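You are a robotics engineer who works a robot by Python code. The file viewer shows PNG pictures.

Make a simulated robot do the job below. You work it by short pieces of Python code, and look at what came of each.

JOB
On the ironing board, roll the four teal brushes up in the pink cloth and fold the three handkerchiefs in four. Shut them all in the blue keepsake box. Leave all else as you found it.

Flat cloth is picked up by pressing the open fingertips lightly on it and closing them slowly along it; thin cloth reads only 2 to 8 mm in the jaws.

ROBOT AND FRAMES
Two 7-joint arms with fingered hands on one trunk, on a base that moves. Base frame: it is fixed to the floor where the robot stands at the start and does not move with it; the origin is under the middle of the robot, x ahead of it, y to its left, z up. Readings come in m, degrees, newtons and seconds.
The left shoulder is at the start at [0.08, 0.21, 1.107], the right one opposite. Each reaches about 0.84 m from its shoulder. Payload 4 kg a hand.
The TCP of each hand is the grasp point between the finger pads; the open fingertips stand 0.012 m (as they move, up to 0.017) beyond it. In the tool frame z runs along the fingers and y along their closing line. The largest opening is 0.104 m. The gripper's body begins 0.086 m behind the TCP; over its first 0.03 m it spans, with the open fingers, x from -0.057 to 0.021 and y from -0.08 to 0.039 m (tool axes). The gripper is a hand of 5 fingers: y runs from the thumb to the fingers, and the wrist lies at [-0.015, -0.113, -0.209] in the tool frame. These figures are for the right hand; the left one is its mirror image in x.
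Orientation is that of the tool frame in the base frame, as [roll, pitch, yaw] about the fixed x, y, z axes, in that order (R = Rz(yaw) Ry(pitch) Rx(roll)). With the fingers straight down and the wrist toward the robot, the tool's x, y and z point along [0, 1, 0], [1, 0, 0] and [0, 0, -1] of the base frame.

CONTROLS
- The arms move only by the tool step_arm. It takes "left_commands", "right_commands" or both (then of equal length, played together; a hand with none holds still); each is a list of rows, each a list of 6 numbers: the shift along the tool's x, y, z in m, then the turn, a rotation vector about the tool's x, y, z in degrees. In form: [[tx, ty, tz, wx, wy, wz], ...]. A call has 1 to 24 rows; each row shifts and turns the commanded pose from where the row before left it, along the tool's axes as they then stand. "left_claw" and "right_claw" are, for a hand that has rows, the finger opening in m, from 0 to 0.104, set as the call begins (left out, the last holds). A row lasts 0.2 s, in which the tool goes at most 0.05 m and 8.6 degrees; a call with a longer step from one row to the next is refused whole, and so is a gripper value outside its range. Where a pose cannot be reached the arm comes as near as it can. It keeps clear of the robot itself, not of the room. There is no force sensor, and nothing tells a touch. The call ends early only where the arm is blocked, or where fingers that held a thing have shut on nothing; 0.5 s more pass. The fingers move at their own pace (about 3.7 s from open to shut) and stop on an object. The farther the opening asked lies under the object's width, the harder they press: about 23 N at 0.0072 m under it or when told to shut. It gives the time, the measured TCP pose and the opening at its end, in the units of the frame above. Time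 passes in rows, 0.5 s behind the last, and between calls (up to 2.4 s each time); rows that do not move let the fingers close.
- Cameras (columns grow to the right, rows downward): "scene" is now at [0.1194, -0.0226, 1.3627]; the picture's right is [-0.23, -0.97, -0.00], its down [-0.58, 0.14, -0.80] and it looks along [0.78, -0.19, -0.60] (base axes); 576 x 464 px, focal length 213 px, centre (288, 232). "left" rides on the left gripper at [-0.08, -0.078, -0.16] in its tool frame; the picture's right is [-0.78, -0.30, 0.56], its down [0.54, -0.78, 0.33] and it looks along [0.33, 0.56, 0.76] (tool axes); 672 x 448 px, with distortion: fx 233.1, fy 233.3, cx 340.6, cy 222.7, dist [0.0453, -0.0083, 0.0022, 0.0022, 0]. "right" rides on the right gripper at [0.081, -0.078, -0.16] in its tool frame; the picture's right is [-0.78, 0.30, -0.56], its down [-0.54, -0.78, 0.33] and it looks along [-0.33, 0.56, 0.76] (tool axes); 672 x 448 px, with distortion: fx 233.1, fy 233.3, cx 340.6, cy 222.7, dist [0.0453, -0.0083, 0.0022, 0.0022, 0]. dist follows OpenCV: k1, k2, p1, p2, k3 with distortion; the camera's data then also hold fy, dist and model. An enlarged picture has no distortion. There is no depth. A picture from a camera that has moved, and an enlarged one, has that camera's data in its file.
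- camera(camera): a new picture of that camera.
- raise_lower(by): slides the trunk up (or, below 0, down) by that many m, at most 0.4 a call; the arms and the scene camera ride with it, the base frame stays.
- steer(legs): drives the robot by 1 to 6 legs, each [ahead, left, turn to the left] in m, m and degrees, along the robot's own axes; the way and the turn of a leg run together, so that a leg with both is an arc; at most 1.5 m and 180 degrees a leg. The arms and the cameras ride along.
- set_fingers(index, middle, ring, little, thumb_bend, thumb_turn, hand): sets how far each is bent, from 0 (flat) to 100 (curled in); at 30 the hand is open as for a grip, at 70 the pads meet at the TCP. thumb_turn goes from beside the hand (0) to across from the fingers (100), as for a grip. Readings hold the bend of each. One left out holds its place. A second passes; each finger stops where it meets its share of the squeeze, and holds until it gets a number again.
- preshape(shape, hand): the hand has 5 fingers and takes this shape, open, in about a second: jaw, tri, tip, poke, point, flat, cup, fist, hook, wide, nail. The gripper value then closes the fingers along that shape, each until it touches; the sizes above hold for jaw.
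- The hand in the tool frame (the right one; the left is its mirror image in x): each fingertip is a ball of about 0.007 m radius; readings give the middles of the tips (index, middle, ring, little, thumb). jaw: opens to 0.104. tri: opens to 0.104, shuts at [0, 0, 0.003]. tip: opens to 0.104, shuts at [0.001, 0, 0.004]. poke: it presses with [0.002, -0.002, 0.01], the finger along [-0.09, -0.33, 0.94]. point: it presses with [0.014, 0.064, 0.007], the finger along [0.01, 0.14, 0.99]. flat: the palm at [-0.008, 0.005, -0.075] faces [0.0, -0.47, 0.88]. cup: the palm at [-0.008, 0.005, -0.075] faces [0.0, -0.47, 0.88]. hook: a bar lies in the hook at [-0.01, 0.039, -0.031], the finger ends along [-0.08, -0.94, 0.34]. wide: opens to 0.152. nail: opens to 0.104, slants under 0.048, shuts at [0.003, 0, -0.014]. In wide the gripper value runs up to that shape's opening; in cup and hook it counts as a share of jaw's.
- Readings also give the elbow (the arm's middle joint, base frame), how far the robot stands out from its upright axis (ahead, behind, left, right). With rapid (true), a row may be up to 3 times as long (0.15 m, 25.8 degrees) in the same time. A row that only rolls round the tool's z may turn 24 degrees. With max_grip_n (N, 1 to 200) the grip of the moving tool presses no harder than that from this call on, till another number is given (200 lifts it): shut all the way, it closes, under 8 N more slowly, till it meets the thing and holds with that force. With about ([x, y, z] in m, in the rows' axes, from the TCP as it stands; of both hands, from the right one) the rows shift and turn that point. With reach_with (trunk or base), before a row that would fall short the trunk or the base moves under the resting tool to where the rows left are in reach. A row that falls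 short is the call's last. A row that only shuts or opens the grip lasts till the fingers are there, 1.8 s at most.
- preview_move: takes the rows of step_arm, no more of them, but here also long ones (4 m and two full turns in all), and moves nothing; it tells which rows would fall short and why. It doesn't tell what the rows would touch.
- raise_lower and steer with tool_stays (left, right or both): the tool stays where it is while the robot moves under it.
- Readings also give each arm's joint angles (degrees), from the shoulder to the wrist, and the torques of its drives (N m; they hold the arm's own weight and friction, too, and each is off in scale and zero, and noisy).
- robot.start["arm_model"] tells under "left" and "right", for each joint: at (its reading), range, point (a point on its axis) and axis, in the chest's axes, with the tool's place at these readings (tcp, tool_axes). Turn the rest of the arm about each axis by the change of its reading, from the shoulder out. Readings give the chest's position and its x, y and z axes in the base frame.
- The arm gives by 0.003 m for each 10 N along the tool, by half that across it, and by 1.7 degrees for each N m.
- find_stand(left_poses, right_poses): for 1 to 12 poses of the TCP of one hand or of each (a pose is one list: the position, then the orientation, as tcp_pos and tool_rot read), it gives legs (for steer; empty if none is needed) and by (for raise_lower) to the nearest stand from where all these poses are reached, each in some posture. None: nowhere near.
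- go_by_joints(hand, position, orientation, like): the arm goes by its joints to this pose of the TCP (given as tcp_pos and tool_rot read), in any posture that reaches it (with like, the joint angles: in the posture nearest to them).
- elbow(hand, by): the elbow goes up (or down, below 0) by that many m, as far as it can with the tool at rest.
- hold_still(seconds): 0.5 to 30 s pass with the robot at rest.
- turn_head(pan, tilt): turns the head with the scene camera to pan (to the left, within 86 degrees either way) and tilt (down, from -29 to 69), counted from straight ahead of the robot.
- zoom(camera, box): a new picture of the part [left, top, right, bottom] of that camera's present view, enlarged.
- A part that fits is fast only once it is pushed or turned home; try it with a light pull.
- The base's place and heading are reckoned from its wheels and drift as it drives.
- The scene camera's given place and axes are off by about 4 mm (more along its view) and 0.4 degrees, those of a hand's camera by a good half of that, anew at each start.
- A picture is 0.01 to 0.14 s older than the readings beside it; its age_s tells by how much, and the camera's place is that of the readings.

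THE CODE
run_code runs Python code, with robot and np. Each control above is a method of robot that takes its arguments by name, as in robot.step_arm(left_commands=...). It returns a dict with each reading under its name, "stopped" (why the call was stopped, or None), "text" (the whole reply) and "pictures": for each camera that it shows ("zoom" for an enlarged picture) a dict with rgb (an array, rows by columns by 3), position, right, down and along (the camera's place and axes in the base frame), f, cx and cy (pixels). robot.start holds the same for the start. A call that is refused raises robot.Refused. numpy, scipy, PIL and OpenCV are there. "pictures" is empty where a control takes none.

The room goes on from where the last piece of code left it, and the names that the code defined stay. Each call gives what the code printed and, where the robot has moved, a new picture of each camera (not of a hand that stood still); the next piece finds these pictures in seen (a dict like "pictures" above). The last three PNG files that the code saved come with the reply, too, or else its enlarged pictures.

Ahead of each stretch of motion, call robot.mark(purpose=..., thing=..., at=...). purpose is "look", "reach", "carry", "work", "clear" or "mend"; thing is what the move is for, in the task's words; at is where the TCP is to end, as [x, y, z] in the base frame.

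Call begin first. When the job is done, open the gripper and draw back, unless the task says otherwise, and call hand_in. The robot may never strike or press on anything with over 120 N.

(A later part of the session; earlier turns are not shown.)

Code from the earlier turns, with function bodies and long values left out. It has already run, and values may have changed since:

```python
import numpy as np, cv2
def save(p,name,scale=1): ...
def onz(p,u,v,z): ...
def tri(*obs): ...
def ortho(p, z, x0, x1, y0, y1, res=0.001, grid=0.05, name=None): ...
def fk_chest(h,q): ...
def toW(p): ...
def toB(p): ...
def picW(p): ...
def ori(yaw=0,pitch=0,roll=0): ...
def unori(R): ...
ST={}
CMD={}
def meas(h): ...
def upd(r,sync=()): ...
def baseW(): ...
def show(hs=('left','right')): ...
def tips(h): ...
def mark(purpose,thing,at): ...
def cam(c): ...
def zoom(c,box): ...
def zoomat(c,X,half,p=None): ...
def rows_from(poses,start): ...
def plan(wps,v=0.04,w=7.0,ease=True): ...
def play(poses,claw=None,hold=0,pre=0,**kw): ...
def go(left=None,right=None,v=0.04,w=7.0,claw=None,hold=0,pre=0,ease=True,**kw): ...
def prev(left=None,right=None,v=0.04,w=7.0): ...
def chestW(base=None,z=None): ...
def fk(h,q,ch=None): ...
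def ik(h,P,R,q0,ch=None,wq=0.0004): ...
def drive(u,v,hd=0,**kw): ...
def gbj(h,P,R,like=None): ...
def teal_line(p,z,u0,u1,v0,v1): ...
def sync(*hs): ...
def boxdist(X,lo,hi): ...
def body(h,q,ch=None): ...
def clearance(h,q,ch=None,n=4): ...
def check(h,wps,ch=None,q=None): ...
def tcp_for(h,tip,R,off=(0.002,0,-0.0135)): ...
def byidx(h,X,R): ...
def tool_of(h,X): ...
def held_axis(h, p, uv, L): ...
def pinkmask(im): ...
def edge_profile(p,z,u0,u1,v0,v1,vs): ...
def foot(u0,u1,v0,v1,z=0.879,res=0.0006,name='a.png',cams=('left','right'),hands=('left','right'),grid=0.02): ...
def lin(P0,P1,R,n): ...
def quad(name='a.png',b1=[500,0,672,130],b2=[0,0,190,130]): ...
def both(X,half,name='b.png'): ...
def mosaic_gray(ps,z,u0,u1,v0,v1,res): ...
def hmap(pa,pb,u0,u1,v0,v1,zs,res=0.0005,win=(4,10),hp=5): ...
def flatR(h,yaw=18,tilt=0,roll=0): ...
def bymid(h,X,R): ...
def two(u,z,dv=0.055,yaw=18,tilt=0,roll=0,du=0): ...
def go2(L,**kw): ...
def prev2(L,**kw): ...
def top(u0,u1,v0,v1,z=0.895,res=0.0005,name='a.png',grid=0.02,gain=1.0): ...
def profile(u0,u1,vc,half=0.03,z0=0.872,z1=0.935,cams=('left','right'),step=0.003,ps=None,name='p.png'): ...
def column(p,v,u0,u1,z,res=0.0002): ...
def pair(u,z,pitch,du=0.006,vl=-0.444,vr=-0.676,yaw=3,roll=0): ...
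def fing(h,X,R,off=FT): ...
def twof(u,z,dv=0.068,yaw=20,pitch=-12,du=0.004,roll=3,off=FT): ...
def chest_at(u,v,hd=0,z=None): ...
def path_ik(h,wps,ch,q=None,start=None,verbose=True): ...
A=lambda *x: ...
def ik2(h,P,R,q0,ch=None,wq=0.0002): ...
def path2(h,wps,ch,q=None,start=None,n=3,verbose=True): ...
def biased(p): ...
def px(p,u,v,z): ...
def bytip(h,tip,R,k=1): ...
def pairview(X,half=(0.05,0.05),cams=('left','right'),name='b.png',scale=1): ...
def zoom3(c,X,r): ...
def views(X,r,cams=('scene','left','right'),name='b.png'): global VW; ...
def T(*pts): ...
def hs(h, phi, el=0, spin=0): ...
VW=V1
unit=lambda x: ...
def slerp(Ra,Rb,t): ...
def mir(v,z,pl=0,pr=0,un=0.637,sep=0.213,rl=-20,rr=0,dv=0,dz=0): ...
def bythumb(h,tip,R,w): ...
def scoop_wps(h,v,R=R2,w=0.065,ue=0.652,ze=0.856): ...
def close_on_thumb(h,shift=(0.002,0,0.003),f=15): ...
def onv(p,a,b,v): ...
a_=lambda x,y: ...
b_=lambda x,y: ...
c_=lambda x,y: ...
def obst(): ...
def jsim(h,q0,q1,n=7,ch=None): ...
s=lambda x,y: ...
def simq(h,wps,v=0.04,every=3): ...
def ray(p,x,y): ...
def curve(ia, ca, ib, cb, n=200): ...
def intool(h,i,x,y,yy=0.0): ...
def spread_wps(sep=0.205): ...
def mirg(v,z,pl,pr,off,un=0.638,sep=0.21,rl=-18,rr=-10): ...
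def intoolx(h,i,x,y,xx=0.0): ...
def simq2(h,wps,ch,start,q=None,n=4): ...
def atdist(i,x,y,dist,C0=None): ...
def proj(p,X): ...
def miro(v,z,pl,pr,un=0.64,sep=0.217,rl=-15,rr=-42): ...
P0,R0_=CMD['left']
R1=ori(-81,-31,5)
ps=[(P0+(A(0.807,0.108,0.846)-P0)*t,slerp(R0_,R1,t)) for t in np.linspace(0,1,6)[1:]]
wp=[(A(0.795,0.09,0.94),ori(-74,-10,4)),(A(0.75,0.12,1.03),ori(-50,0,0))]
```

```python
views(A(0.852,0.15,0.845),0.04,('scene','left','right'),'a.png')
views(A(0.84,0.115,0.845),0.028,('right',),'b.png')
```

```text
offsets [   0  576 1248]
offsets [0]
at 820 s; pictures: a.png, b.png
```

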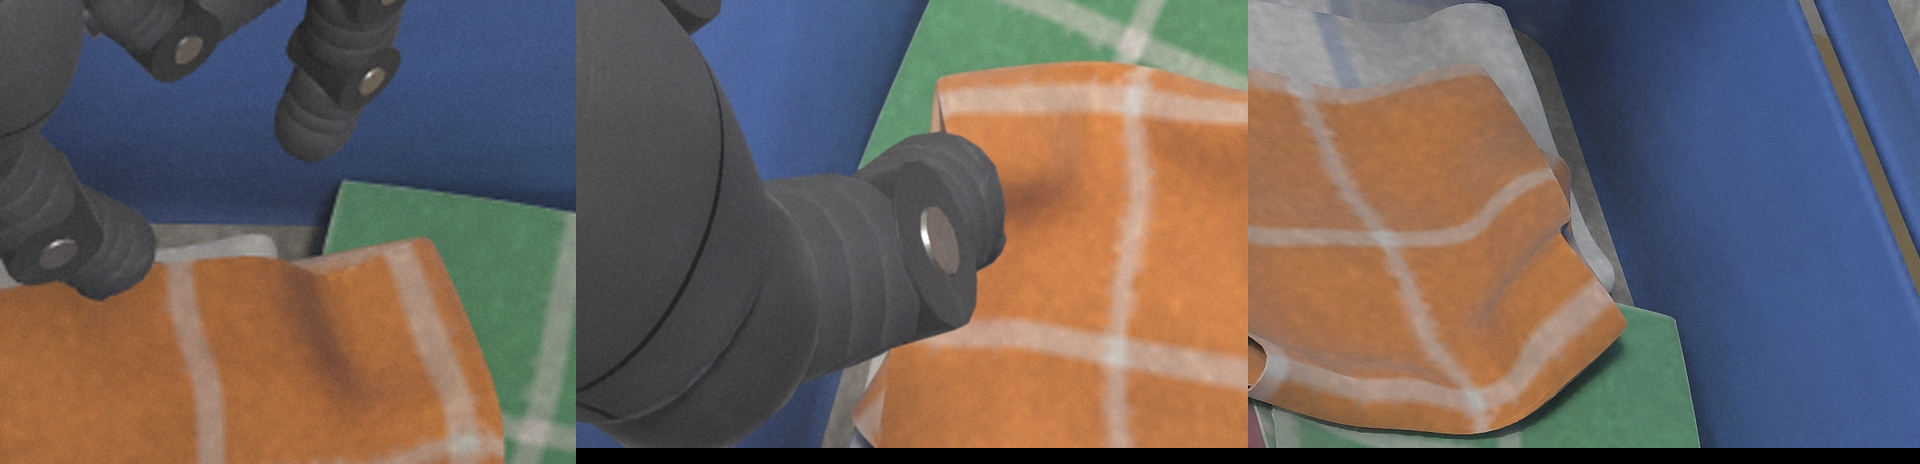

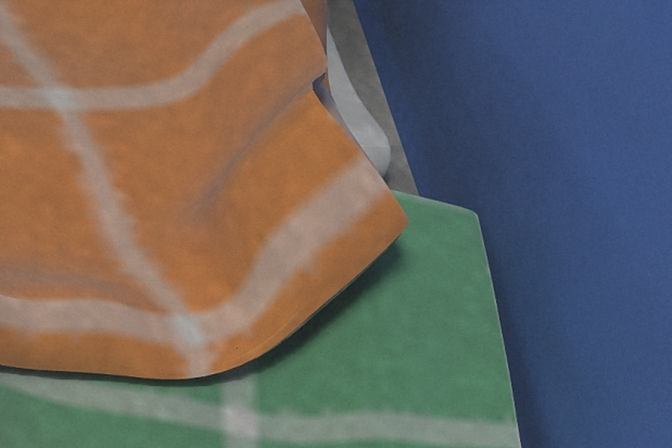

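```python
views(A(0.93,0.118,1.155),0.04,('scene','left'),'a.png')
zT=VW
views(A(0.893,0.118,0.935),np.array([0.02,0.14,0.02]),('scene','left','right'),'b.png')
zH=VW
```

```text
offsets [  0 576]
offsets [   0  576 1248]
at 820 s; pictures: a.png, b.png
```

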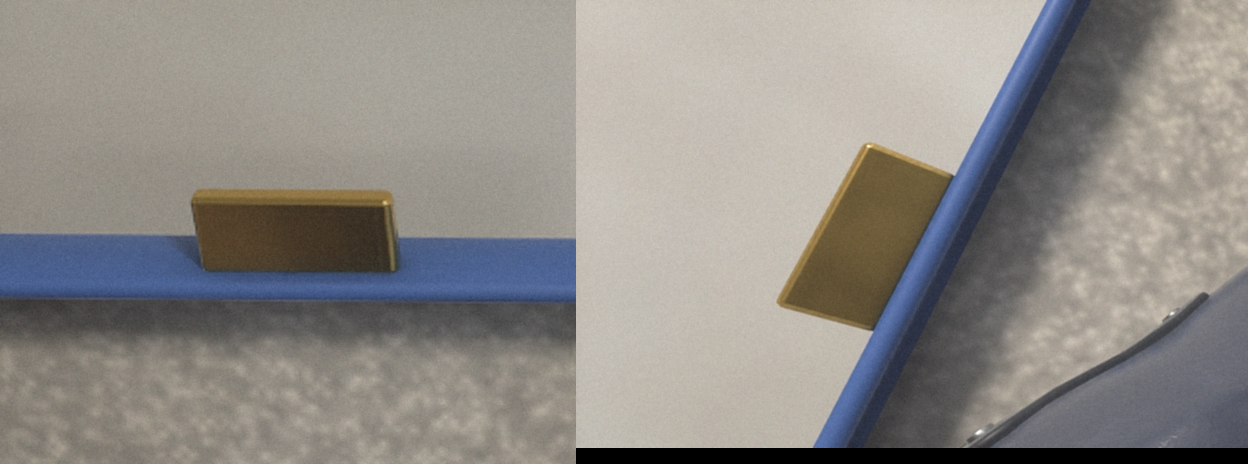

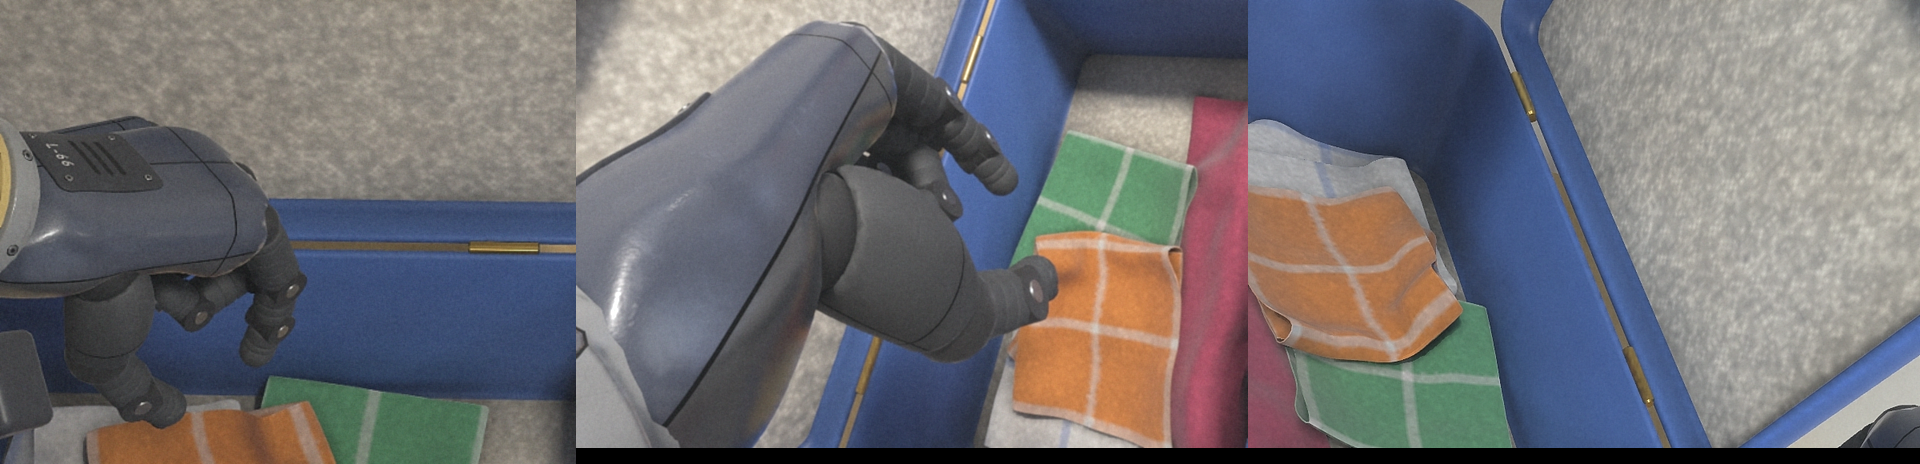

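```python
VW=zH
h1=T((469,246),(964,82),(1627,348));h2=T((539,248),(980,35),(1650,404));h3=T((876,338),(1532,118));h4=T((858,394),(1514,73))
print(h1,h2,h3,h4)
VW=zT
t1=T((194,204),(781,303));t2=T((388,204),(869,147));t3=T((203,269),(875,330));t4=T((394,270),(953,177))
print(t1,t2,t3,t4)
```

```text
(array([0.892 , 0.0291, 0.9342]), 0.0012) (array([ 0.8907, -0.0068,  0.9343]), 0.0018) (array([0.9007, 0.2069, 0.9301]), 0.0009) (array([0.8985, 0.2404, 0.9331]), 0.0005)
(array([0.9312, 0.1392, 1.1679]), 0.0002) (array([0.9319, 0.0925, 1.1675]), 0.0) (array([0.9303, 0.1401, 1.1494]), 0.0006) (array([0.9289, 0.0924, 1.1499]), 0.0007)
at 820 s; pictures: none, as the robot has not moved
```

```python
HG=A(0.8955,0.116,0.933)
def lidpose(th,r=0.230,d=0.0096,H=None,k=0.85,p0=3,yaw=-1):
    H=HG if H is None else H;t=np.radians(th)
    C=H+A(-r*np.cos(t)+d*np.sin(t),0,r*np.sin(t)+d*np.cos(t));R=ori(yaw,k*(90-th)+p0,0)
    return (C-R@A(0,-0.002,0.004),R)
arc=[lidpose(t) for t in(97,80,60,40,20,0)]
for p,R in arc: print(p.round(3))
for h,(bu,bv) in[('left',(0.20,0.04)),('left',(0.20,0.0)),('left',(0.24,0.04))]:
    print(h,bu,bv);ch=chest_at(bu,bv,0,1.287)
    st=(CMD[h][0]+A(bu-0.30,bv+0.008,0),CMD[h][1])
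    wps=[(A(0.80,0.13,1.2),ori(-20,5,0)),(arc[0][0]+A(0,0,0.035),arc[0][1])]+arc
    q=np.array(ST[h+'_joint angles']);P0,R0_=st
    for P1,R1 in wps:
        for k in range(1,5): q,e,el=ik(h,P0+(P1-P0)*k/4,slerp(R0_,R1,k/4),q,ch)
        P0,R0_=P1,R1;print('  ',P1.round(3),q.round(0),e,el,[c for c in clearance(h,q,ch,40) if not c[2].startswith(('lid','b'))][:1])
```

```text
[0.935 0.116 1.164]
[0.866 0.116 1.165]
[0.789 0.116 1.141]
[0.724 0.116 1.092]
[0.68  0.116 1.024]
[0.662 0.116 0.945]
left 0.2 0.04
   [0.8  0.13 1.2 ] [ 30.  90. -67.  83.  66. -77.  30.] 0.0 [0.529 0.419 1.28 ] [(0.076, 'upper', 'clothes')]
   [0.935 0.116 1.199] [ -1.  99. -71.  23.  63. -74.  23.] 0.0 [0.577 0.266 1.328] [(0.121, 'hand', 'wall')]
   [0.935 0.116 1.164] [  1.  95. -72.  28.  62. -72.  25.] 0.0 [0.579 0.277 1.307] [(0.121, 'hand', 'wall')]
   [0.866 0.116 1.165] [ 21.  89. -76.  74.  47. -73.  53.] 0.0 [0.553 0.378 1.277] [(0.095, 'upper', 'clothes')]
   [0.789 0.116 1.141] [ 32.  80. -86. 106.  18. -76.  76.] 0.0 [0.52  0.424 1.231] [(0.071, 'upper', 'clothes')]
   [0.724 0.116 1.092] [  37.   67. -109.  118.  -22.  -84.   94.] 0.0 [0.49  0.435 1.174] [(0.054, 'upper', 'clothes')]
   [0.68  0.116 1.024] [  36.   56. -134.  105.  -57.  -97.  113.] 0.0 [0.477 0.414 1.128] [(0.059, 'upper', 'clothes')]
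   [0.662 0.116 0.945] [  28.   41. -140.   73.  -73. -109.  131.] 0.0 [0.456 0.361 1.069] [(0.08, 'upper', 'clothes')]
left 0.2 0.0
   [0.8  0.13 1.2 ] [ 36.  90. -66.  84.  68. -76.  26.] 0.0 [0.511 0.404 1.276] [(0.089, 'upper', 'clothes')]
   [0.935 0.116 1.199] [  5.  98. -71.  28.  65. -74.  21.] 0.0 [0.574 0.258 1.325] [(0.122, 'hand', 'wall')]
   [0.935 0.116 1.164] [  7.  95. -72.  32.  64. -72.  23.] 0.0 [0.575 0.268 1.305] [(0.122, 'hand', 'wall')]
   [0.866 0.116 1.165] [ 27.  88. -75.  77.  49. -71.  50.] 0.0 [0.538 0.366 1.273] [(0.116, 'upper', 'clothes')]
   [0.789 0.116 1.141] [ 40.  77. -84. 108.  19. -73.  71.] 0.0 [0.491 0.414 1.219] [(0.077, 'upper', 'clothes')]
   [0.724 0.116 1.092] [  50.   62. -110.  121.  -26.  -74.   89.] 0.0 [0.436 0.43  1.151] [(0.037, 'upper', 'clothes')]
   [0.68  0.116 1.024] [  54.   53. -137.  108.  -67.  -85.  113.] 0.0 [0.414 0.419 1.116] [(0.03, 'upper', 'clothes')]
   [0.662 0.116 0.945] [  47.   39. -143.   76.  -86. -100.  133.] 0.0 [0.407 0.366 1.062] [(0.052, 'upper', 'clothes')]
left 0.24 0.04
   [0.8  0.13 1.2 ] [ 34.  90. -66.  93.  65. -80.  36.] 0.0 [0.558 0.434 1.276] [(0.088, 'upper', 'clothes')]
   [0.935 0.116 1.199] [  8.  97. -71.  44.  62. -80.  33.] 0.0 [0.613 0.313 1.316] [(0.121, 'hand', 'wall')]
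   [0.935 0.116 1.164] [ 10.  93. -72.  47.  60. -77.  35.] 0.0 [0.612 0.32  1.297] [(0.122, 'hand', 'wall')]
   [0.866 0.116 1.165] [ 25.  88. -76.  85.  46. -78.  58.] 0.0 [0.584 0.394 1.272] [(0.107, 'upper', 'clothes')]
   [0.789 0.116 1.141] [ 33.  80. -87. 114.  18. -83.  79.] 0.0 [0.555 0.431 1.231] [(0.089, 'upper', 'clothes')]
   [0.724 0.116 1.092] [  36.   68. -115.  124.  -24.  -93.   97.] 0.0 [0.537 0.432 1.183] [(0.084, 'upper', 'clothes')]
   [0.68  0.116 1.024] [  32.   56. -141.  109.  -56. -108.  114.] 0.0 [0.533 0.399 1.134] [(0.095, 'upper', 'clothes')]
   [0.662 0.116 0.945] [  33.   38. -145.   77.  -78. -112.  127.] 0.0 [0.478 0.367 1.059] [(0.091, 'upper', 'clothes')]
at 820 s; pictures: none, as the robot has not moved
```

```python
mark('reach','lid of the blue keepsake box',arc[0][0])
wp=[(A(0.79,0.125,1.13),ori(-28,3,0)),(A(0.86,0.118,1.215),ori(-6,0,0))]
rr=prev(wp);simq('left',wp)
if 'every row is in reach' in rr['text']:
    go(wp,claw={'left':0.03})
    drive(0.23,-0.008,0);show();print(toW(ST['left_elbow']).round(3))
    views(A(0.93,0.118,1.16),0.035,('scene','left'),'a.png')
```

```text
8 rows; every row is in reach
left fingertips at the last pose, as now bent (base frame): [[0.887, 0.03, 1.211], [0.865, 0.043, 1.263], [0.866, 0.06, 1.271], [0.867, 0.071, 1.277], [0.847, 0.039, 1.212]]
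   [ 58.  66. -82. 111.  69. -68.   1.] 0.0 [0.51  0.445 1.164]
   [ 50.  77. -70. 110.  66. -77.  27.] 0.0 [0.553 0.438 1.215]
   [ 36.  92. -65.  94.  66. -88.  44.] 0.0 [0.612 0.395 1.289]
   [ 34.  94. -65.  90.  66. -90.  45.] 0.0 [0.619 0.386 1.299]
  worst (0.075, 'hand', 'lid3')
left [0.7884 0.119  1.2158] [-6.3  0.1 -0.2] err mm [0. 0. 0.] w 0.0313 q [34.6, 93.4, -64.3, 90.3, 65.9, -90.1, 44.8]
right [ 0.72   -0.1484  1.0115] [45.1  8.1 -0.1] err mm [0. 0. 0.] w 0.0236 q [-34.6, 33.3, 54.1, 105.0, 14.0, -104.0, -59.0]
t 824.6 base [ 0.2259 -0.009   0.3   ] chest z 1.2878
[0.547 0.385 1.297]
offsets [  0 576]
at 825 s; pictures: scene, right, left, a.png
```

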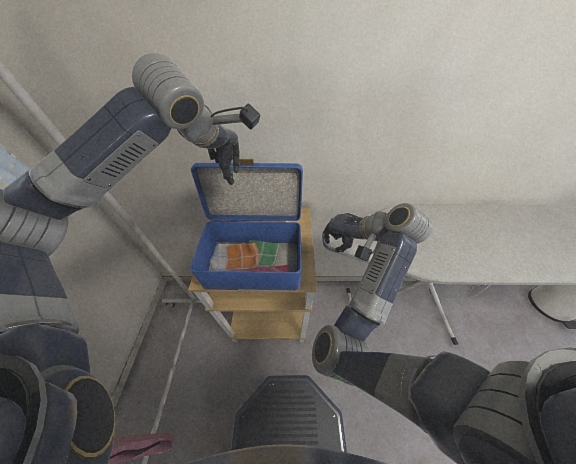

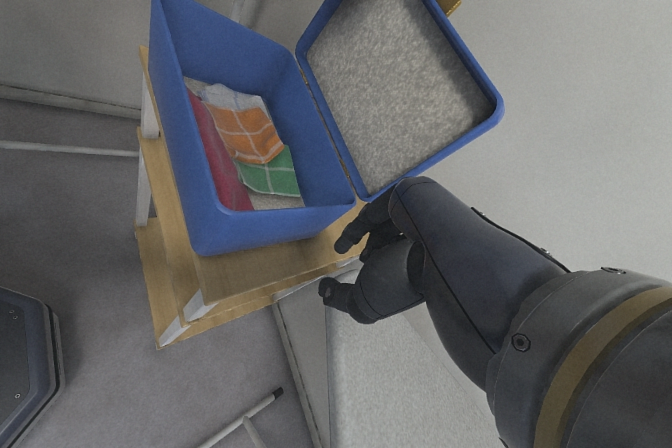

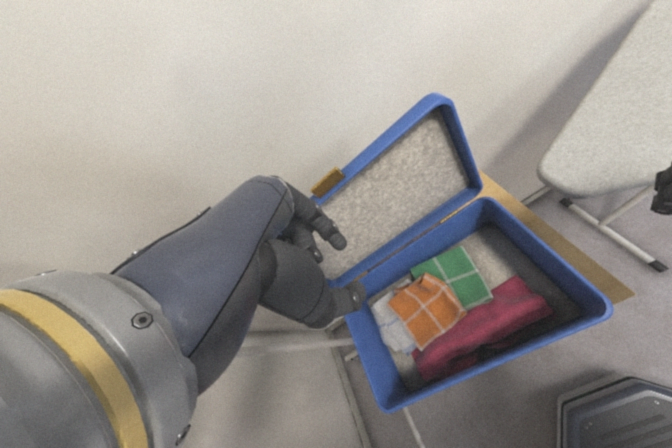

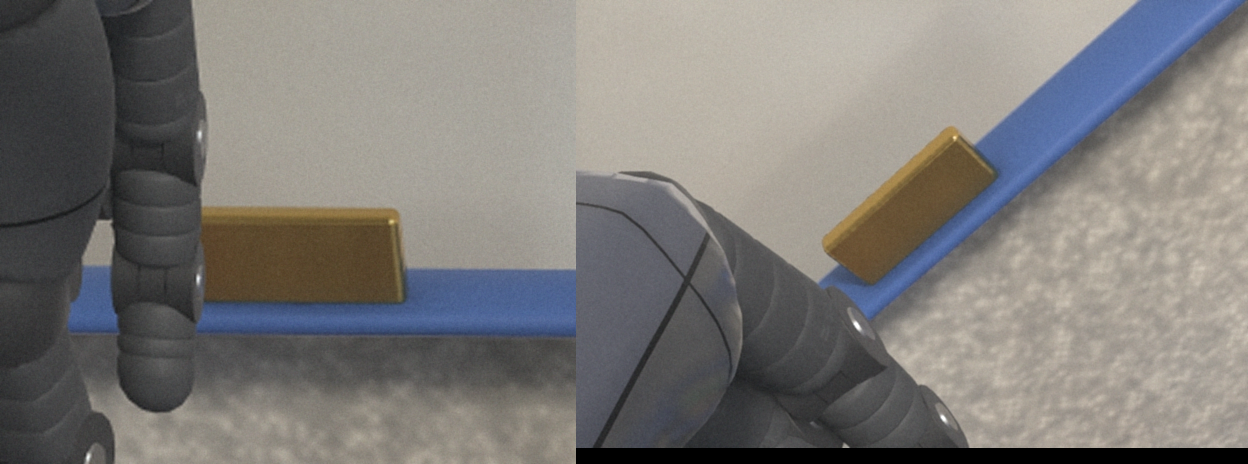

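```python
tt=T((395,222),(956,138));tb=T((401,301),(996,176));print(tt,tb)
views(A(0.78,0.12,0.84),np.array([0.09,0.16,0.02]),('left','right'),'a.png')
```

```text
(array([0.949 , 0.0946, 1.157 ]), 0.0014) (array([0.945 , 0.0947, 1.1396]), 0.0018)
offsets [  0 672]
at 825 s; pictures: a.png
```

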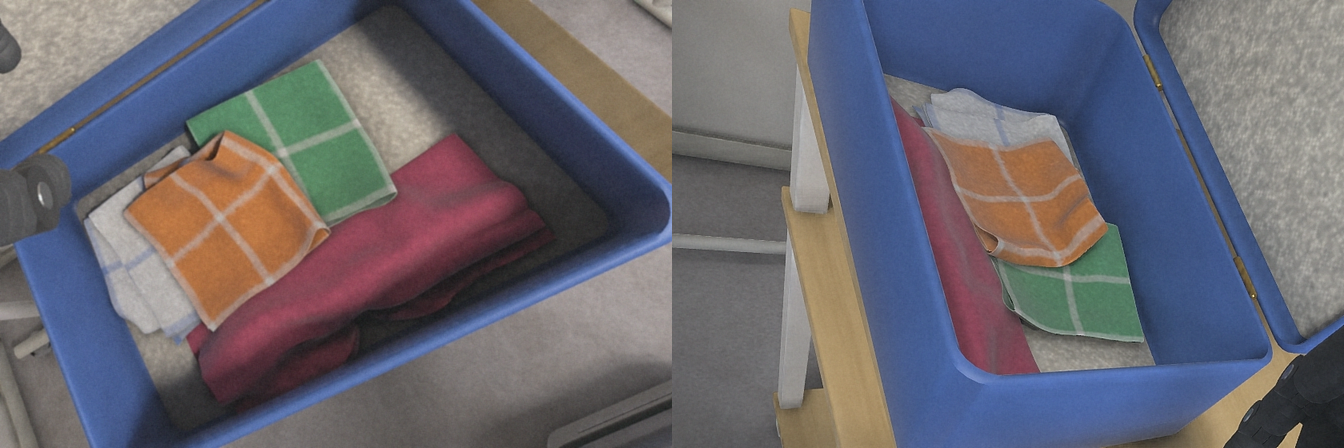

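```python
views(A(0.93,0.118,1.16),0.035,('scene','left'),'c.png');zs,off=VW
print(onz(zs[0],395,222,1.1675).round(4),onz(zs[1],956-576,138,1.1675).round(4),onz(zs[1],826-576,245,1.1679).round(4))
views(A(0.845,0.175,0.835),0.045,('left',),'a.png')
views(A(0.8915,0.011,0.934),0.03,('scene','left','right'),'b.png')
```

```text
offsets [  0 576]
[0.9315 0.0929 1.1675] [0.9373 0.0911 1.1675] [0.9405 0.1381 1.1679]
offsets [0]
offsets [   0  576 1248]
at 825 s; pictures: c.png, a.png, b.png
```

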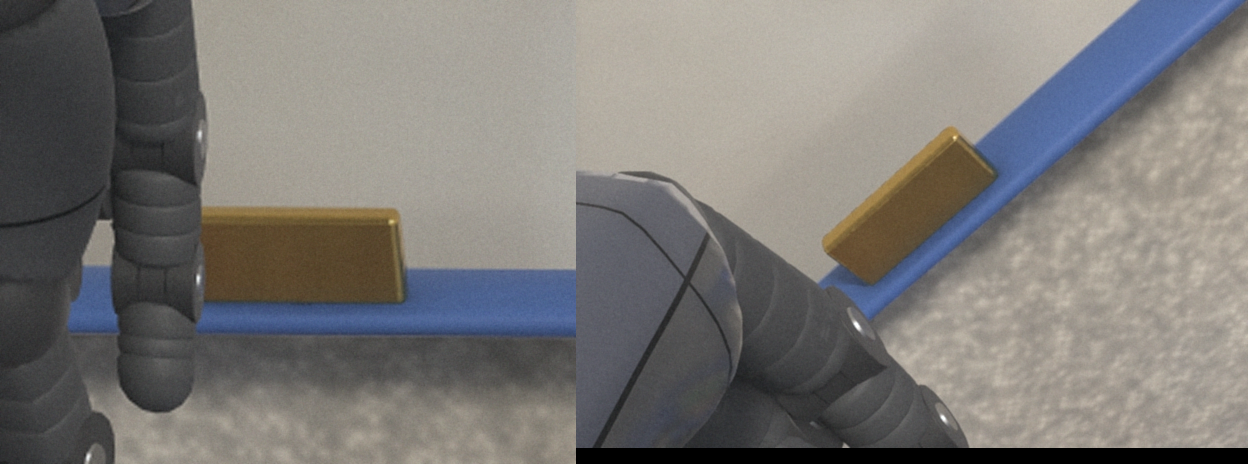

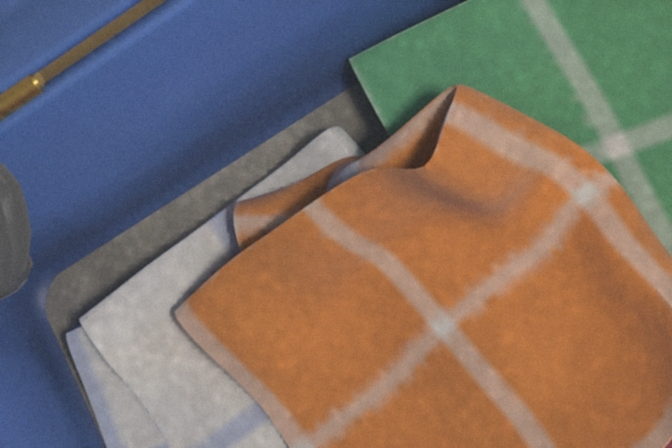

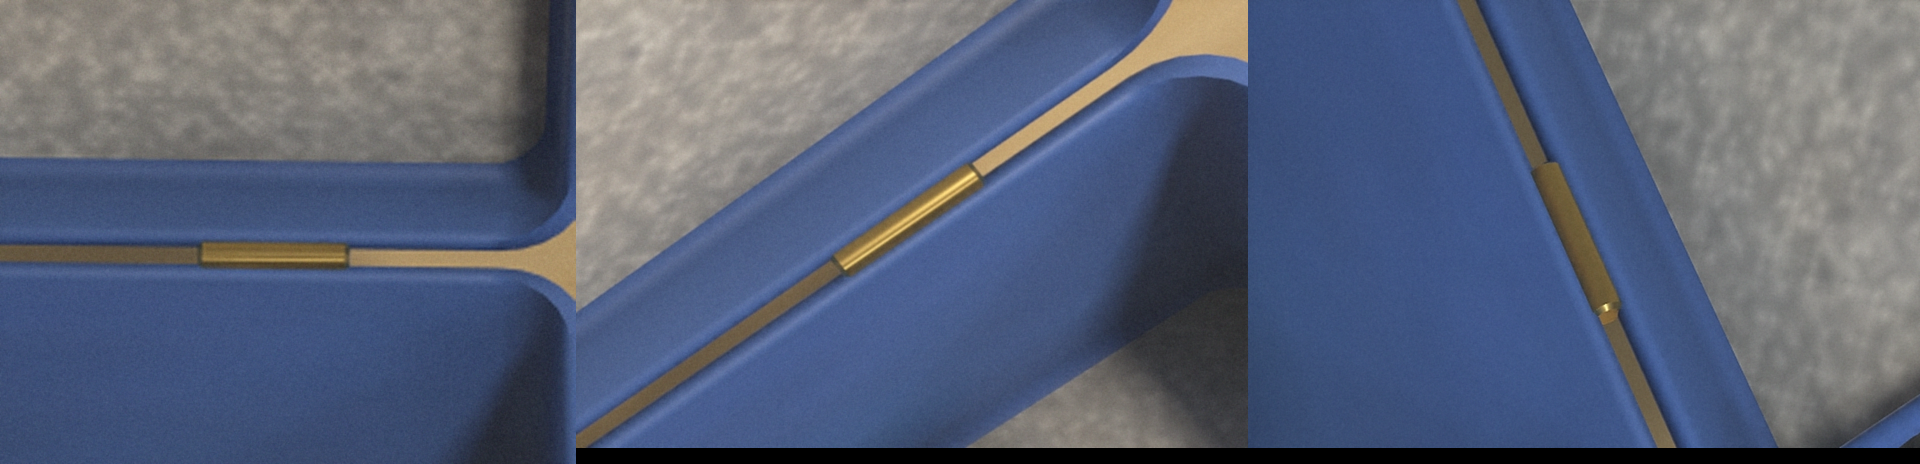

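```python
views(A(0.845,0.165,0.84),0.045,('scene','left','right'),'a.png')
```

```text
offsets [   0  576 1248]
at 825 s; pictures: a.png
```

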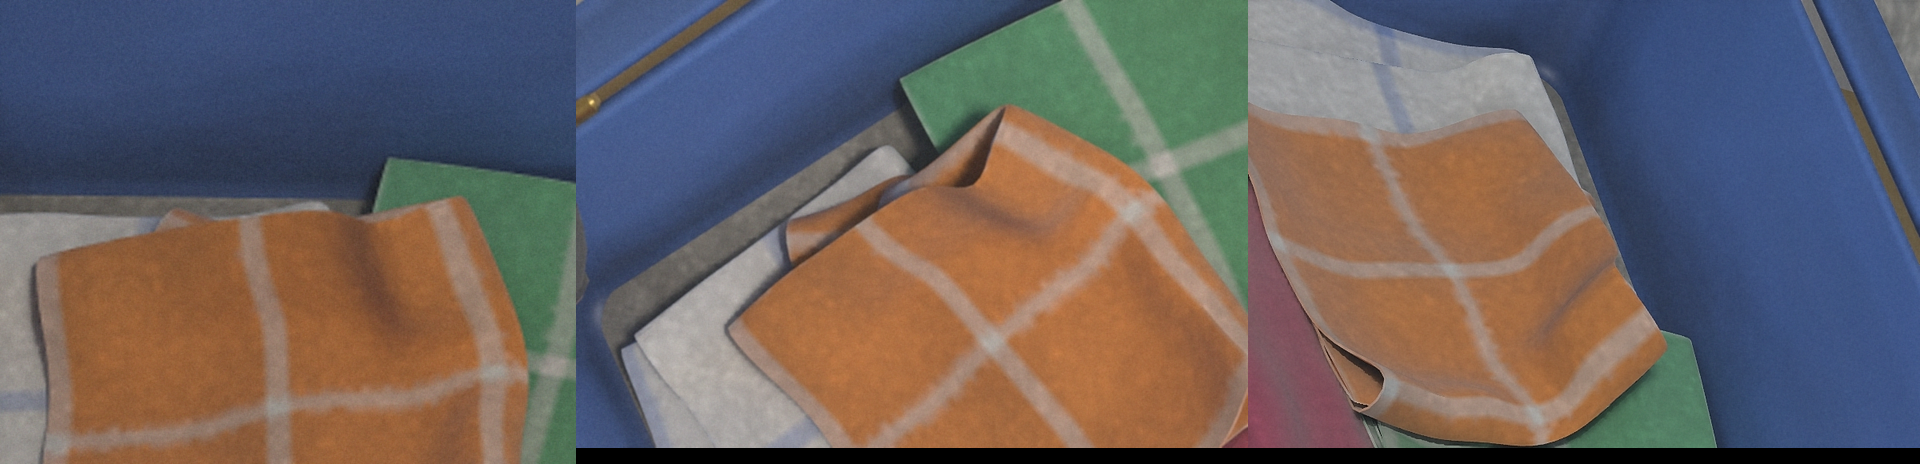

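```python
print('fold corner',T((462,197),(1012,104),(1667,342)),'stripe end',T((440,207),(1000,130),(1652,315)))
print('kink',T((362,216),(975,185),(1618,265)),'stripe2 end',T((250,222),(862,225),(1594,208)))
print('free corner',T((36,262),(727,325),(1519,112)),'cross',T((278,408),(990,340),(1452,271)),'fold mid',T((490,374),(1135,210),(1535,415)))
print('green corner',T((388,158),(901,78)),'green cross',T((545,365),(1162,163)))
```

```text
fold corner (array([0.8543, 0.1157, 0.8533]), 0.0025) stripe end (array([0.8483, 0.1216, 0.8579]), 0.0021)
kink (array([0.8394, 0.138 , 0.8627]), 0.003) stripe2 end (array([0.8504, 0.1747, 0.8484]), 0.0016)
free corner (array([0.8528, 0.2375, 0.8273]), 0.0026) cross (array([0.8087, 0.1661, 0.8194]), 0.0017) fold mid (array([0.8178, 0.108 , 0.8215]), 0.0026)
green corner (array([0.8923, 0.1443, 0.8209]), 0.0013) green cross (array([0.8286, 0.0942, 0.8097]), 0.0022)
at 825 s; pictures: none, as the robot has not moved
```

```python
BOXU=0.680
Rs=ori(-90,-3,16);Rs2=ori(-90,-2,21)
wp=[(A(0.785,0.14,1.06),ori(-50,-2,7)),(A(0.80,0.148,0.93),ori(-85,-4,12)),(A(0.815,0.148,0.847),ori(-90,-4,14)),(A(0.835,0.148,0.841),ori(-90,-3,18)),(A(0.85,0.148,0.835),Rs2),(A(0.851,0.148,0.826),Rs2)]
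vv=[0.04,0.035,0.02,0.006,0.006,0.003]
rr=prev(wp,v=vv)
q=ST['left_joint angles']
for P,R in plan({'left':wp},vv)['left']:
    q,e,el=ik('left',P,R,q)
    if P[2]<0.97: print(P.round(3),q.round(0),el,clearance('left',q,None,2))
```

```text
27 rows; every row is in reach
left fingertips at the last pose, as now bent (base frame): [[0.862, 0.043, 0.822], [0.853, 0.068, 0.874], [0.866, 0.069, 0.888], [0.874, 0.069, 0.897], [0.866, 0.088, 0.824]]
[0.795 0.147 0.965] [ 42.  64. -78.  73.  83. -65. -59.] [0.495 0.396 1.153] [(0.051, 'hand', 'lid1'), (0.053, 'hand', 'lid0')]
[0.798 0.148 0.941] [ 40.  62. -78.  69.  85. -65. -68.] [0.497 0.388 1.145] [(0.042, 'hand', 'lid0'), (0.05, 'hand', 'lid1')]
[0.802 0.148 0.918] [ 39.  61. -78.  65.  85. -64. -74.] [0.497 0.381 1.137] [(0.038, 'hand', 'lid0'), (0.049, 'hand', 'lid1')]
[0.805 0.148 0.894] [ 38.  59. -79.  61.  86. -62. -79.] [0.498 0.373 1.129] [(0.036, 'hand', 'lid0'), (0.041, 'hand', 'bback')]
[0.808 0.148 0.871] [ 36.  57. -78.  57.  87. -61. -84.] [0.5   0.364 1.121] [(0.034, 'hand', 'bback'), (0.034, 'hand', 'lid0')]
[0.812 0.148 0.854] [ 34.  56. -78.  53.  88. -60. -88.] [0.502 0.357 1.116] [(0.031, 'hand', 'bback'), (0.034, 'hand', 'lid0')]
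[0.816 0.148 0.846] [ 33.  56. -77.  51.  88. -59. -90.] [0.503 0.352 1.114] [(0.028, 'hand', 'bback'), (0.034, 'cam', 'bfront')]
[0.821 0.148 0.844] [ 33.  55. -77.  50.  88. -58. -92.] [0.504 0.35  1.113] [(0.024, 'hand', 'bback'), (0.03, 'cam', 'bfront')]
[0.827 0.148 0.843] [ 32.  55. -76.  48.  89. -57. -94.] [0.504 0.348 1.112] [(0.019, 'hand', 'bback'), (0.026, 'cam', 'bfront')]
[0.833 0.148 0.842] [ 32.  55. -75.  47.  89. -56. -95.] [0.505 0.346 1.111] [(0.015, 'hand', 'bback'), (0.023, 'cam', 'bfront')]
[0.839 0.148 0.84 ] [ 31.  55. -75.  46.  90. -55. -97.] [0.506 0.343 1.11 ] [(0.01, 'hand', 'bback'), (0.019, 'cam', 'bfront')]
[0.846 0.148 0.838] [  30.   54.  -74.   44.   91.  -54. -100.] [0.507 0.34  1.108] [(0.005, 'hand', 'bback'), (0.015, 'cam', 'bfront')]
[0.85  0.148 0.835] [  30.   54.  -73.   43.   92.  -53. -102.] [0.508 0.337 1.107] [(0.001, 'hand', 'bback'), (0.012, 'cam', 'bfront')]
[0.85  0.148 0.833] [  29.   54.  -73.   42.   92.  -53. -102.] [0.508 0.335 1.107] [(0.001, 'hand', 'bback'), (0.011, 'cam', 'bfront')]
[0.851 0.148 0.83 ] [  29.   54.  -72.   42.   92.  -53. -103.] [0.509 0.334 1.106] [(0.001, 'hand', 'bback'), (0.008, 'cam', 'bfront')]
[0.851 0.148 0.827] [  28.   54.  -72.   41.   92.  -53. -104.] [0.509 0.333 1.106] [(0.0, 'hand', 'bback'), (0.007, 'cam', 'bfront')]
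[0.851 0.148 0.826] [  28.   54.  -72.   41.   92.  -53. -104.] [0.509 0.332 1.105] [(0.001, 'hand', 'bback'), (0.006, 'cam', 'bfront')]
at 825 s; pictures: scene
```

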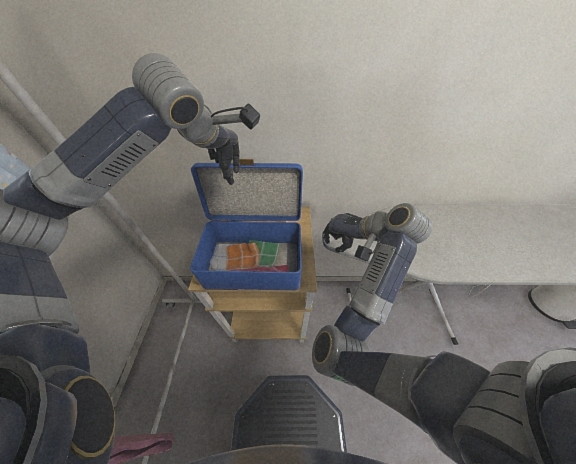

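```python
Rs2=ori(-90,-6,20)
wp=[(A(0.785,0.14,1.06),ori(-50,-2,7)),(A(0.80,0.148,0.93),ori(-85,-5,12)),(A(0.815,0.148,0.848),ori(-90,-6,14)),(A(0.833,0.148,0.842),ori(-90,-6,17)),(A(0.846,0.148,0.836),Rs2),(A(0.847,0.148,0.828),Rs2)]
mark('work','orange handkerchief',wp[-1][0])
go(wp,v=vv,hold=1);show(['left']);print(tips('left')[[0,4]].round(4))
views(A(0.835,0.16,0.835),0.055,('scene','left','right'),'a.png')
```

```text
left [0.848  0.1484 0.8283] [-89.9  -6.   19.9] err mm [1.  0.4 0.3] w 0.0313 q [29.6, 55.2, -77.0, 45.2, 88.3, -52.1, -96.2]
t 831.5 base [ 0.2262 -0.009   0.3   ] chest z 1.2881
[[0.849  0.1273 0.8218]
 [0.8487 0.1713 0.8281]]
offsets [   0  576 1248]
at 831 s; pictures: scene, left, a.png
```

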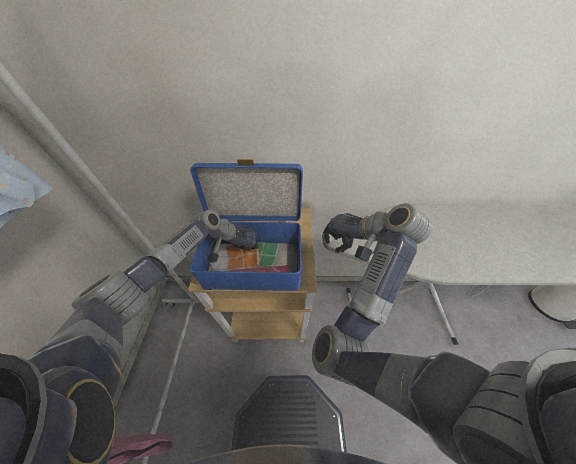

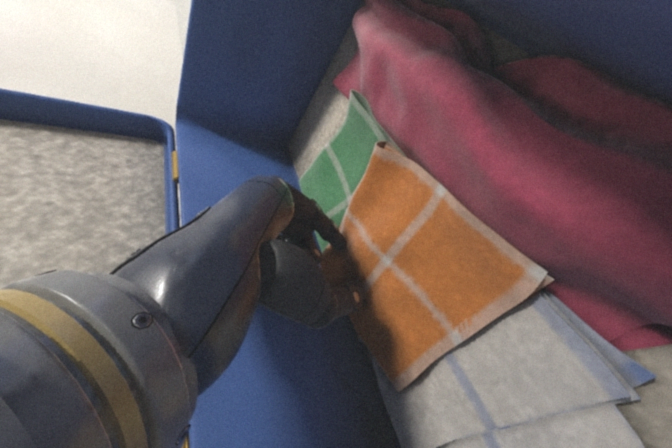

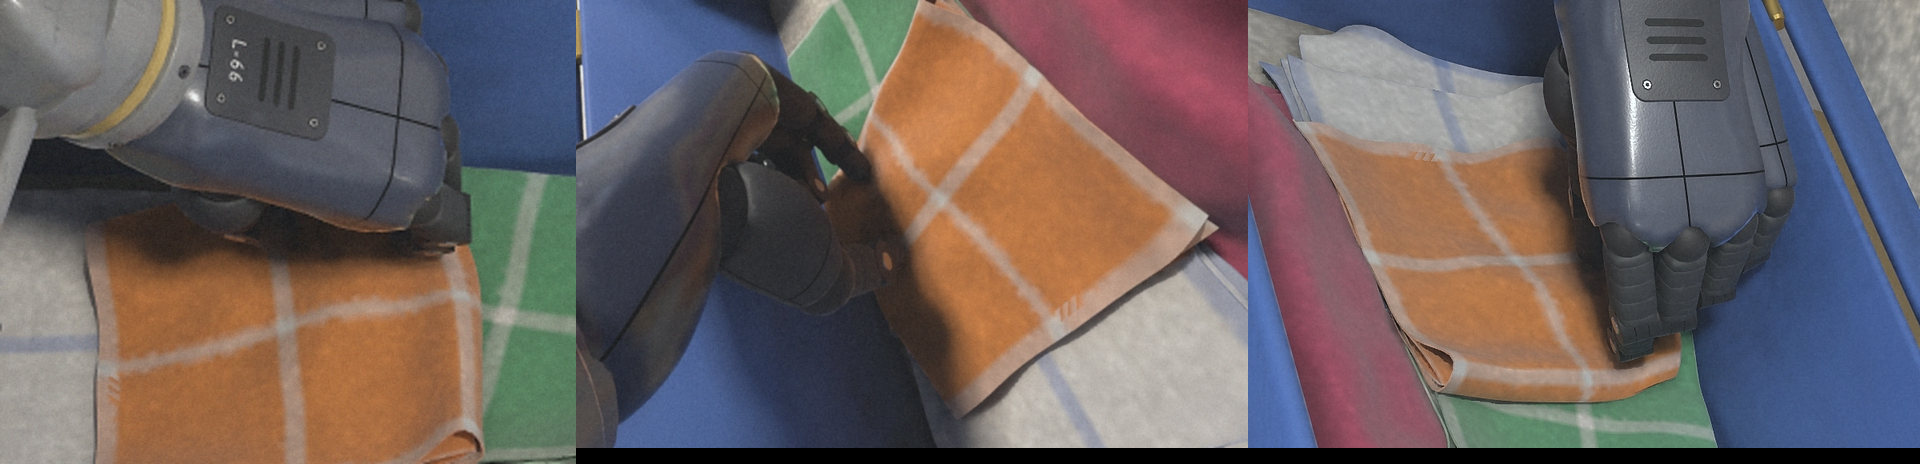

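```python
HG=A(0.898,0.115,0.933)
arc0=lidpose(97.3)
wp=[(A(0.842,0.148,0.85),ori(-90,-6,18)),(A(0.805,0.146,0.94),ori(-84,-4,11)),(A(0.795,0.135,1.10),ori(-45,0,4)),(A(0.86,0.118,1.205),ori(-12,0,0)),(arc0[0]+A(0.003,0,0.033),arc0[1])]
vv2=[0.01,0.03,0.04,0.04,0.025]
rr=prev(wp,v=vv2);simq('left',wp)
if 'every row is in reach' in rr['text']:
    mark('reach','lid of the blue keepsake box',arc0[0])
    go(wp,v=vv2);show(['left'])
    views(A(0.82,0.16,0.835),0.07,('scene','right'),'b.png')
    views(A(0.935,0.115,1.165),0.035,('scene','left'),'a.png')
```

```text
21 rows; every row is in reach
left fingertips at the last pose, as now bent (base frame): [[0.971, 0.02, 1.191], [0.949, 0.031, 1.245], [0.948, 0.048, 1.253], [0.949, 0.059, 1.259], [0.926, 0.025, 1.195]]
   [ 30.  57. -77.  47.  88. -54. -93.] 0.0 [0.516 0.343 1.119]
   [ 39.  64. -79.  67.  87. -65. -68.] 0.0 [0.506 0.386 1.151]
   [ 43.  70. -76.  79.  84. -67. -40.] 0.0 [0.504 0.407 1.182]
   [ 43.  78. -72.  88.  76. -70.  -6.] 0.0 [0.511 0.416 1.218]
   [ 36.  89. -68.  83.  72. -77.  19.] 0.0 [0.542 0.395 1.274]
   [ 24.  96. -70.  63.  67. -79.  31.] 0.0 [0.578 0.34  1.309]
   [ 12.  97. -72.  41.  66. -77.  27.] 0.0 [0.598 0.284 1.32 ]
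  worst (0.005, 'hand', 'bback')
left [0.9429 0.1148 1.1961] [-1.  -3.5  0. ] err mm [ 0.9 -0.2 -0.7] w 0.031 q [12.7, 97.1, -71.2, 41.5, 65.2, -77.6, 26.8]
t 836.9 base [ 0.2262 -0.009   0.3   ] chest z 1.2885
offsets [  0 576]
offsets [  0 576]
at 837 s; pictures: scene, left, b.png, a.png
```

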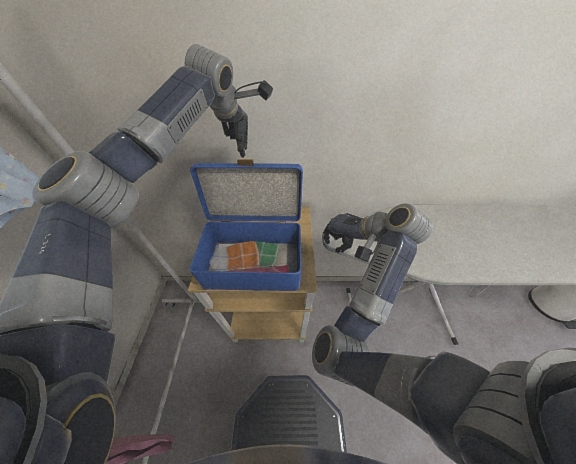

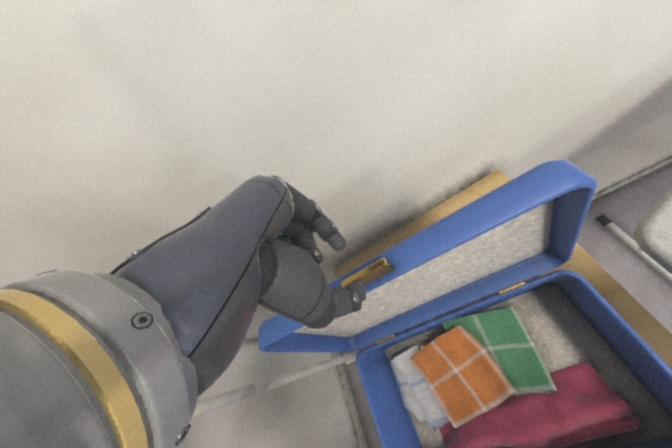

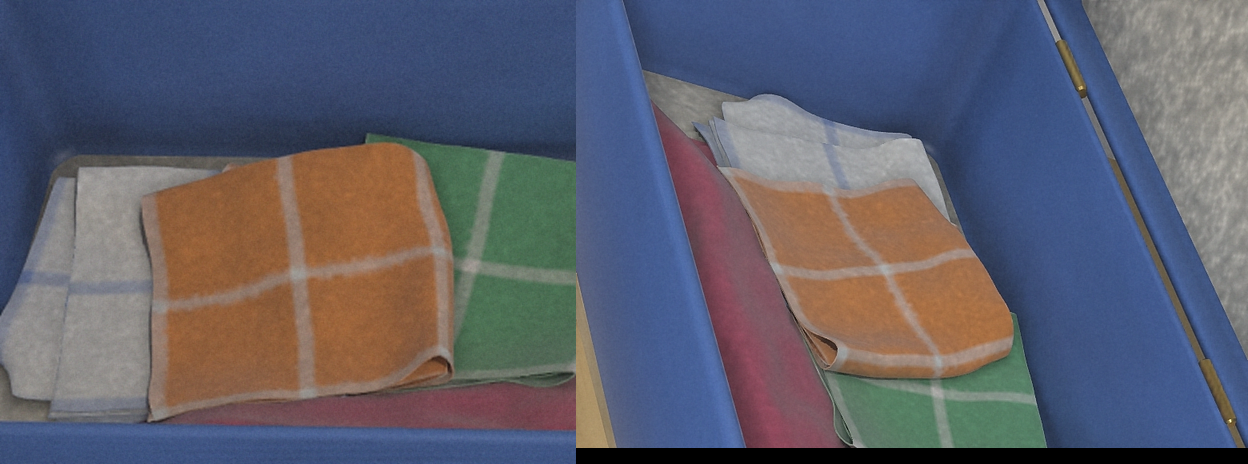

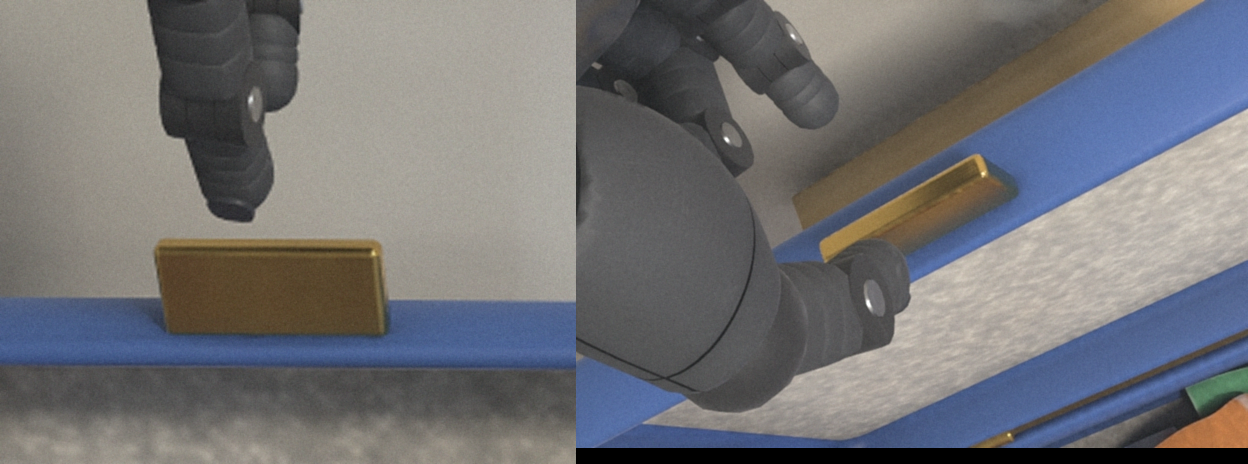

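```python
tt=T((375,253),(985,174));tb=T((383,332),(1015,192));print(tt,tb)
zs,off=VW
print('back top corner',onz(zs[1],976-576,156,tt[0][2]).round(4))
print(tips('left')[[0,4]].round(4))
views(A(0.893,0.011,0.934),0.03,('scene','left','right'),'b.png')
```

```text
(array([0.9386, 0.0933, 1.1631]), 0.0015) (array([0.9365, 0.0936, 1.1449]), 0.0015)
back top corner [0.9435 0.0918 1.1631]
[[0.9642 0.1139 1.1905]
 [0.92   0.115  1.1948]]
offsets [   0  576 1248]
at 837 s; pictures: b.png
```

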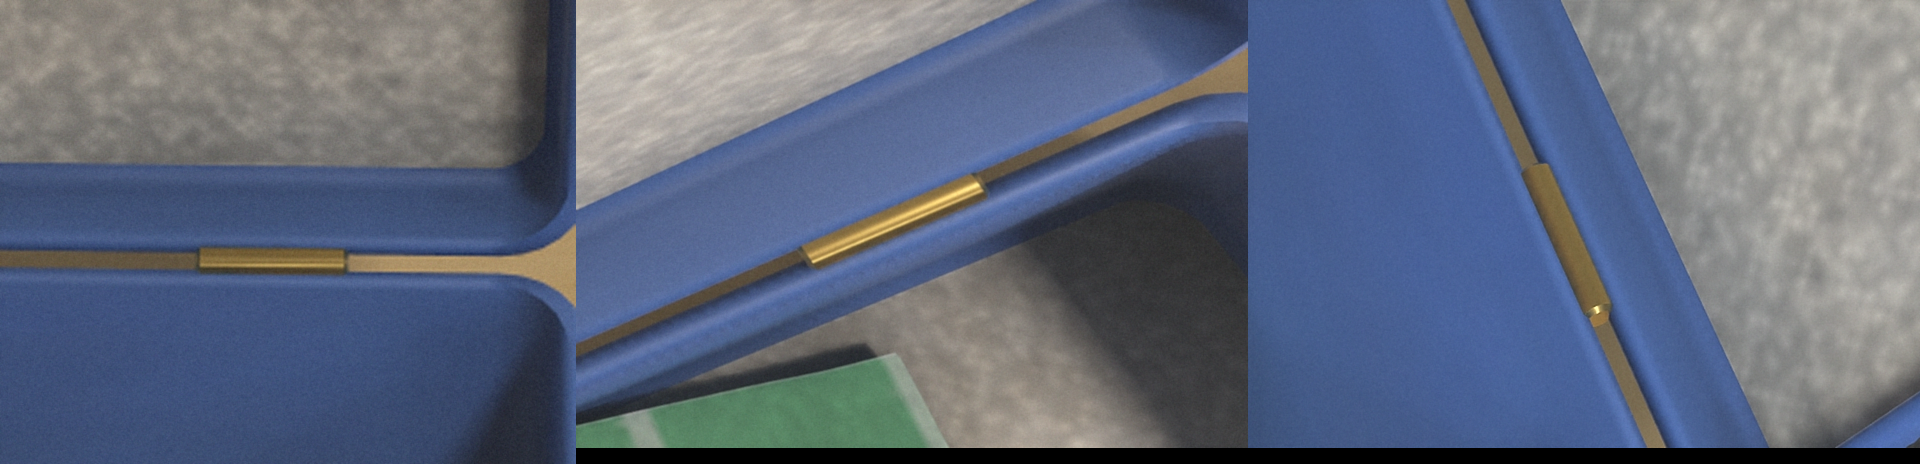

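```python
ha=T((199,258),(806,257),(1535,167));hb=T((346,262),(983,183),(1599,313));print(ha,hb)
hm=(ha[0]+hb[0])/2
HG=A(hm[0]+0.002,0.116,hm[2]);Ctab=A(0.9405,0.116,1.157)
dv=Ctab-HG;d_=0.0096;r_=np.sqrt(dv[0]**2+dv[2]**2-d_**2);th0=np.degrees(np.arctan2(dv[2],-dv[0])-np.arctan2(d_,r_));print(HG,r_,th0)
LP=lambda t:lidpose(t,r=r_,d=d_,H=HG)
print(LP(th0)[0],LP(0)[0])
go([LP(th0)],v=0.012)
play({'left':[CMD['left']]},claw={'left':0.0},hold=5,max_grip_n=10);show(['left']);print(np.round(ST['left_fingertips'],4)[[0,4]])
views(A(0.94,0.115,1.16),0.035,('scene','left'),'a.png')
arc=[LP(t) for t in np.linspace(th0,0,14)[1:]]
rr=prev(arc,v=0.02,w=5);simq('left',arc,every=4)
```

```text
(array([0.894 , 0.029 , 0.9323]), 0.0023) (array([ 0.8929, -0.0061,  0.932 ]), 0.0027)
[0.8955 0.116  0.9322] 0.2291175789851141 98.93024938461276
[0.9428 0.116  1.1608] [0.6628 0.1161 0.9444]
left [0.9426 0.1161 1.1602] [-1.  -4.7 -0.1] err mm [-0.2  0.2 -0.6] w 0.0053 q [13.3, 94.2, -73.6, 42.2, 65.8, -75.1, 27.6]
t 840.9 base [ 0.2262 -0.009   0.3   ] chest z 1.2873
[[-0.0015  0.0029  0.0027]
 [ 0.     -0.0138  0.0038]]
offsets [  0 576]
22 rows; every row is in reach
left fingertips at the last pose, as now bent (base frame): [[0.675, 0.049, 0.947], [0.615, 0.066, 0.952], [0.611, 0.083, 0.95], [0.607, 0.096, 0.951], [0.672, 0.051, 0.931]]
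   [ 17.  93. -74.  50.  64. -74.  32.] 0.0 [0.592 0.308 1.299]
   [ 41.  81. -82. 109.  28. -74.  68.] 0.0 [0.52  0.412 1.237]
   [  55.   61. -127.  124.  -44.  -81.  100.] 0.0 [0.451 0.433 1.153]
   [  60.   35. -145.   82.  -94.  -94.  128.] 0.0167 [0.394 0.37  1.051]
   [  61.   32. -145.   76.  -98.  -95.  132.] 0.0129 [0.385 0.361 1.042]
  worst (0.029, 'upper', 'clothes')
at 841 s; pictures: scene, left, a.png
```

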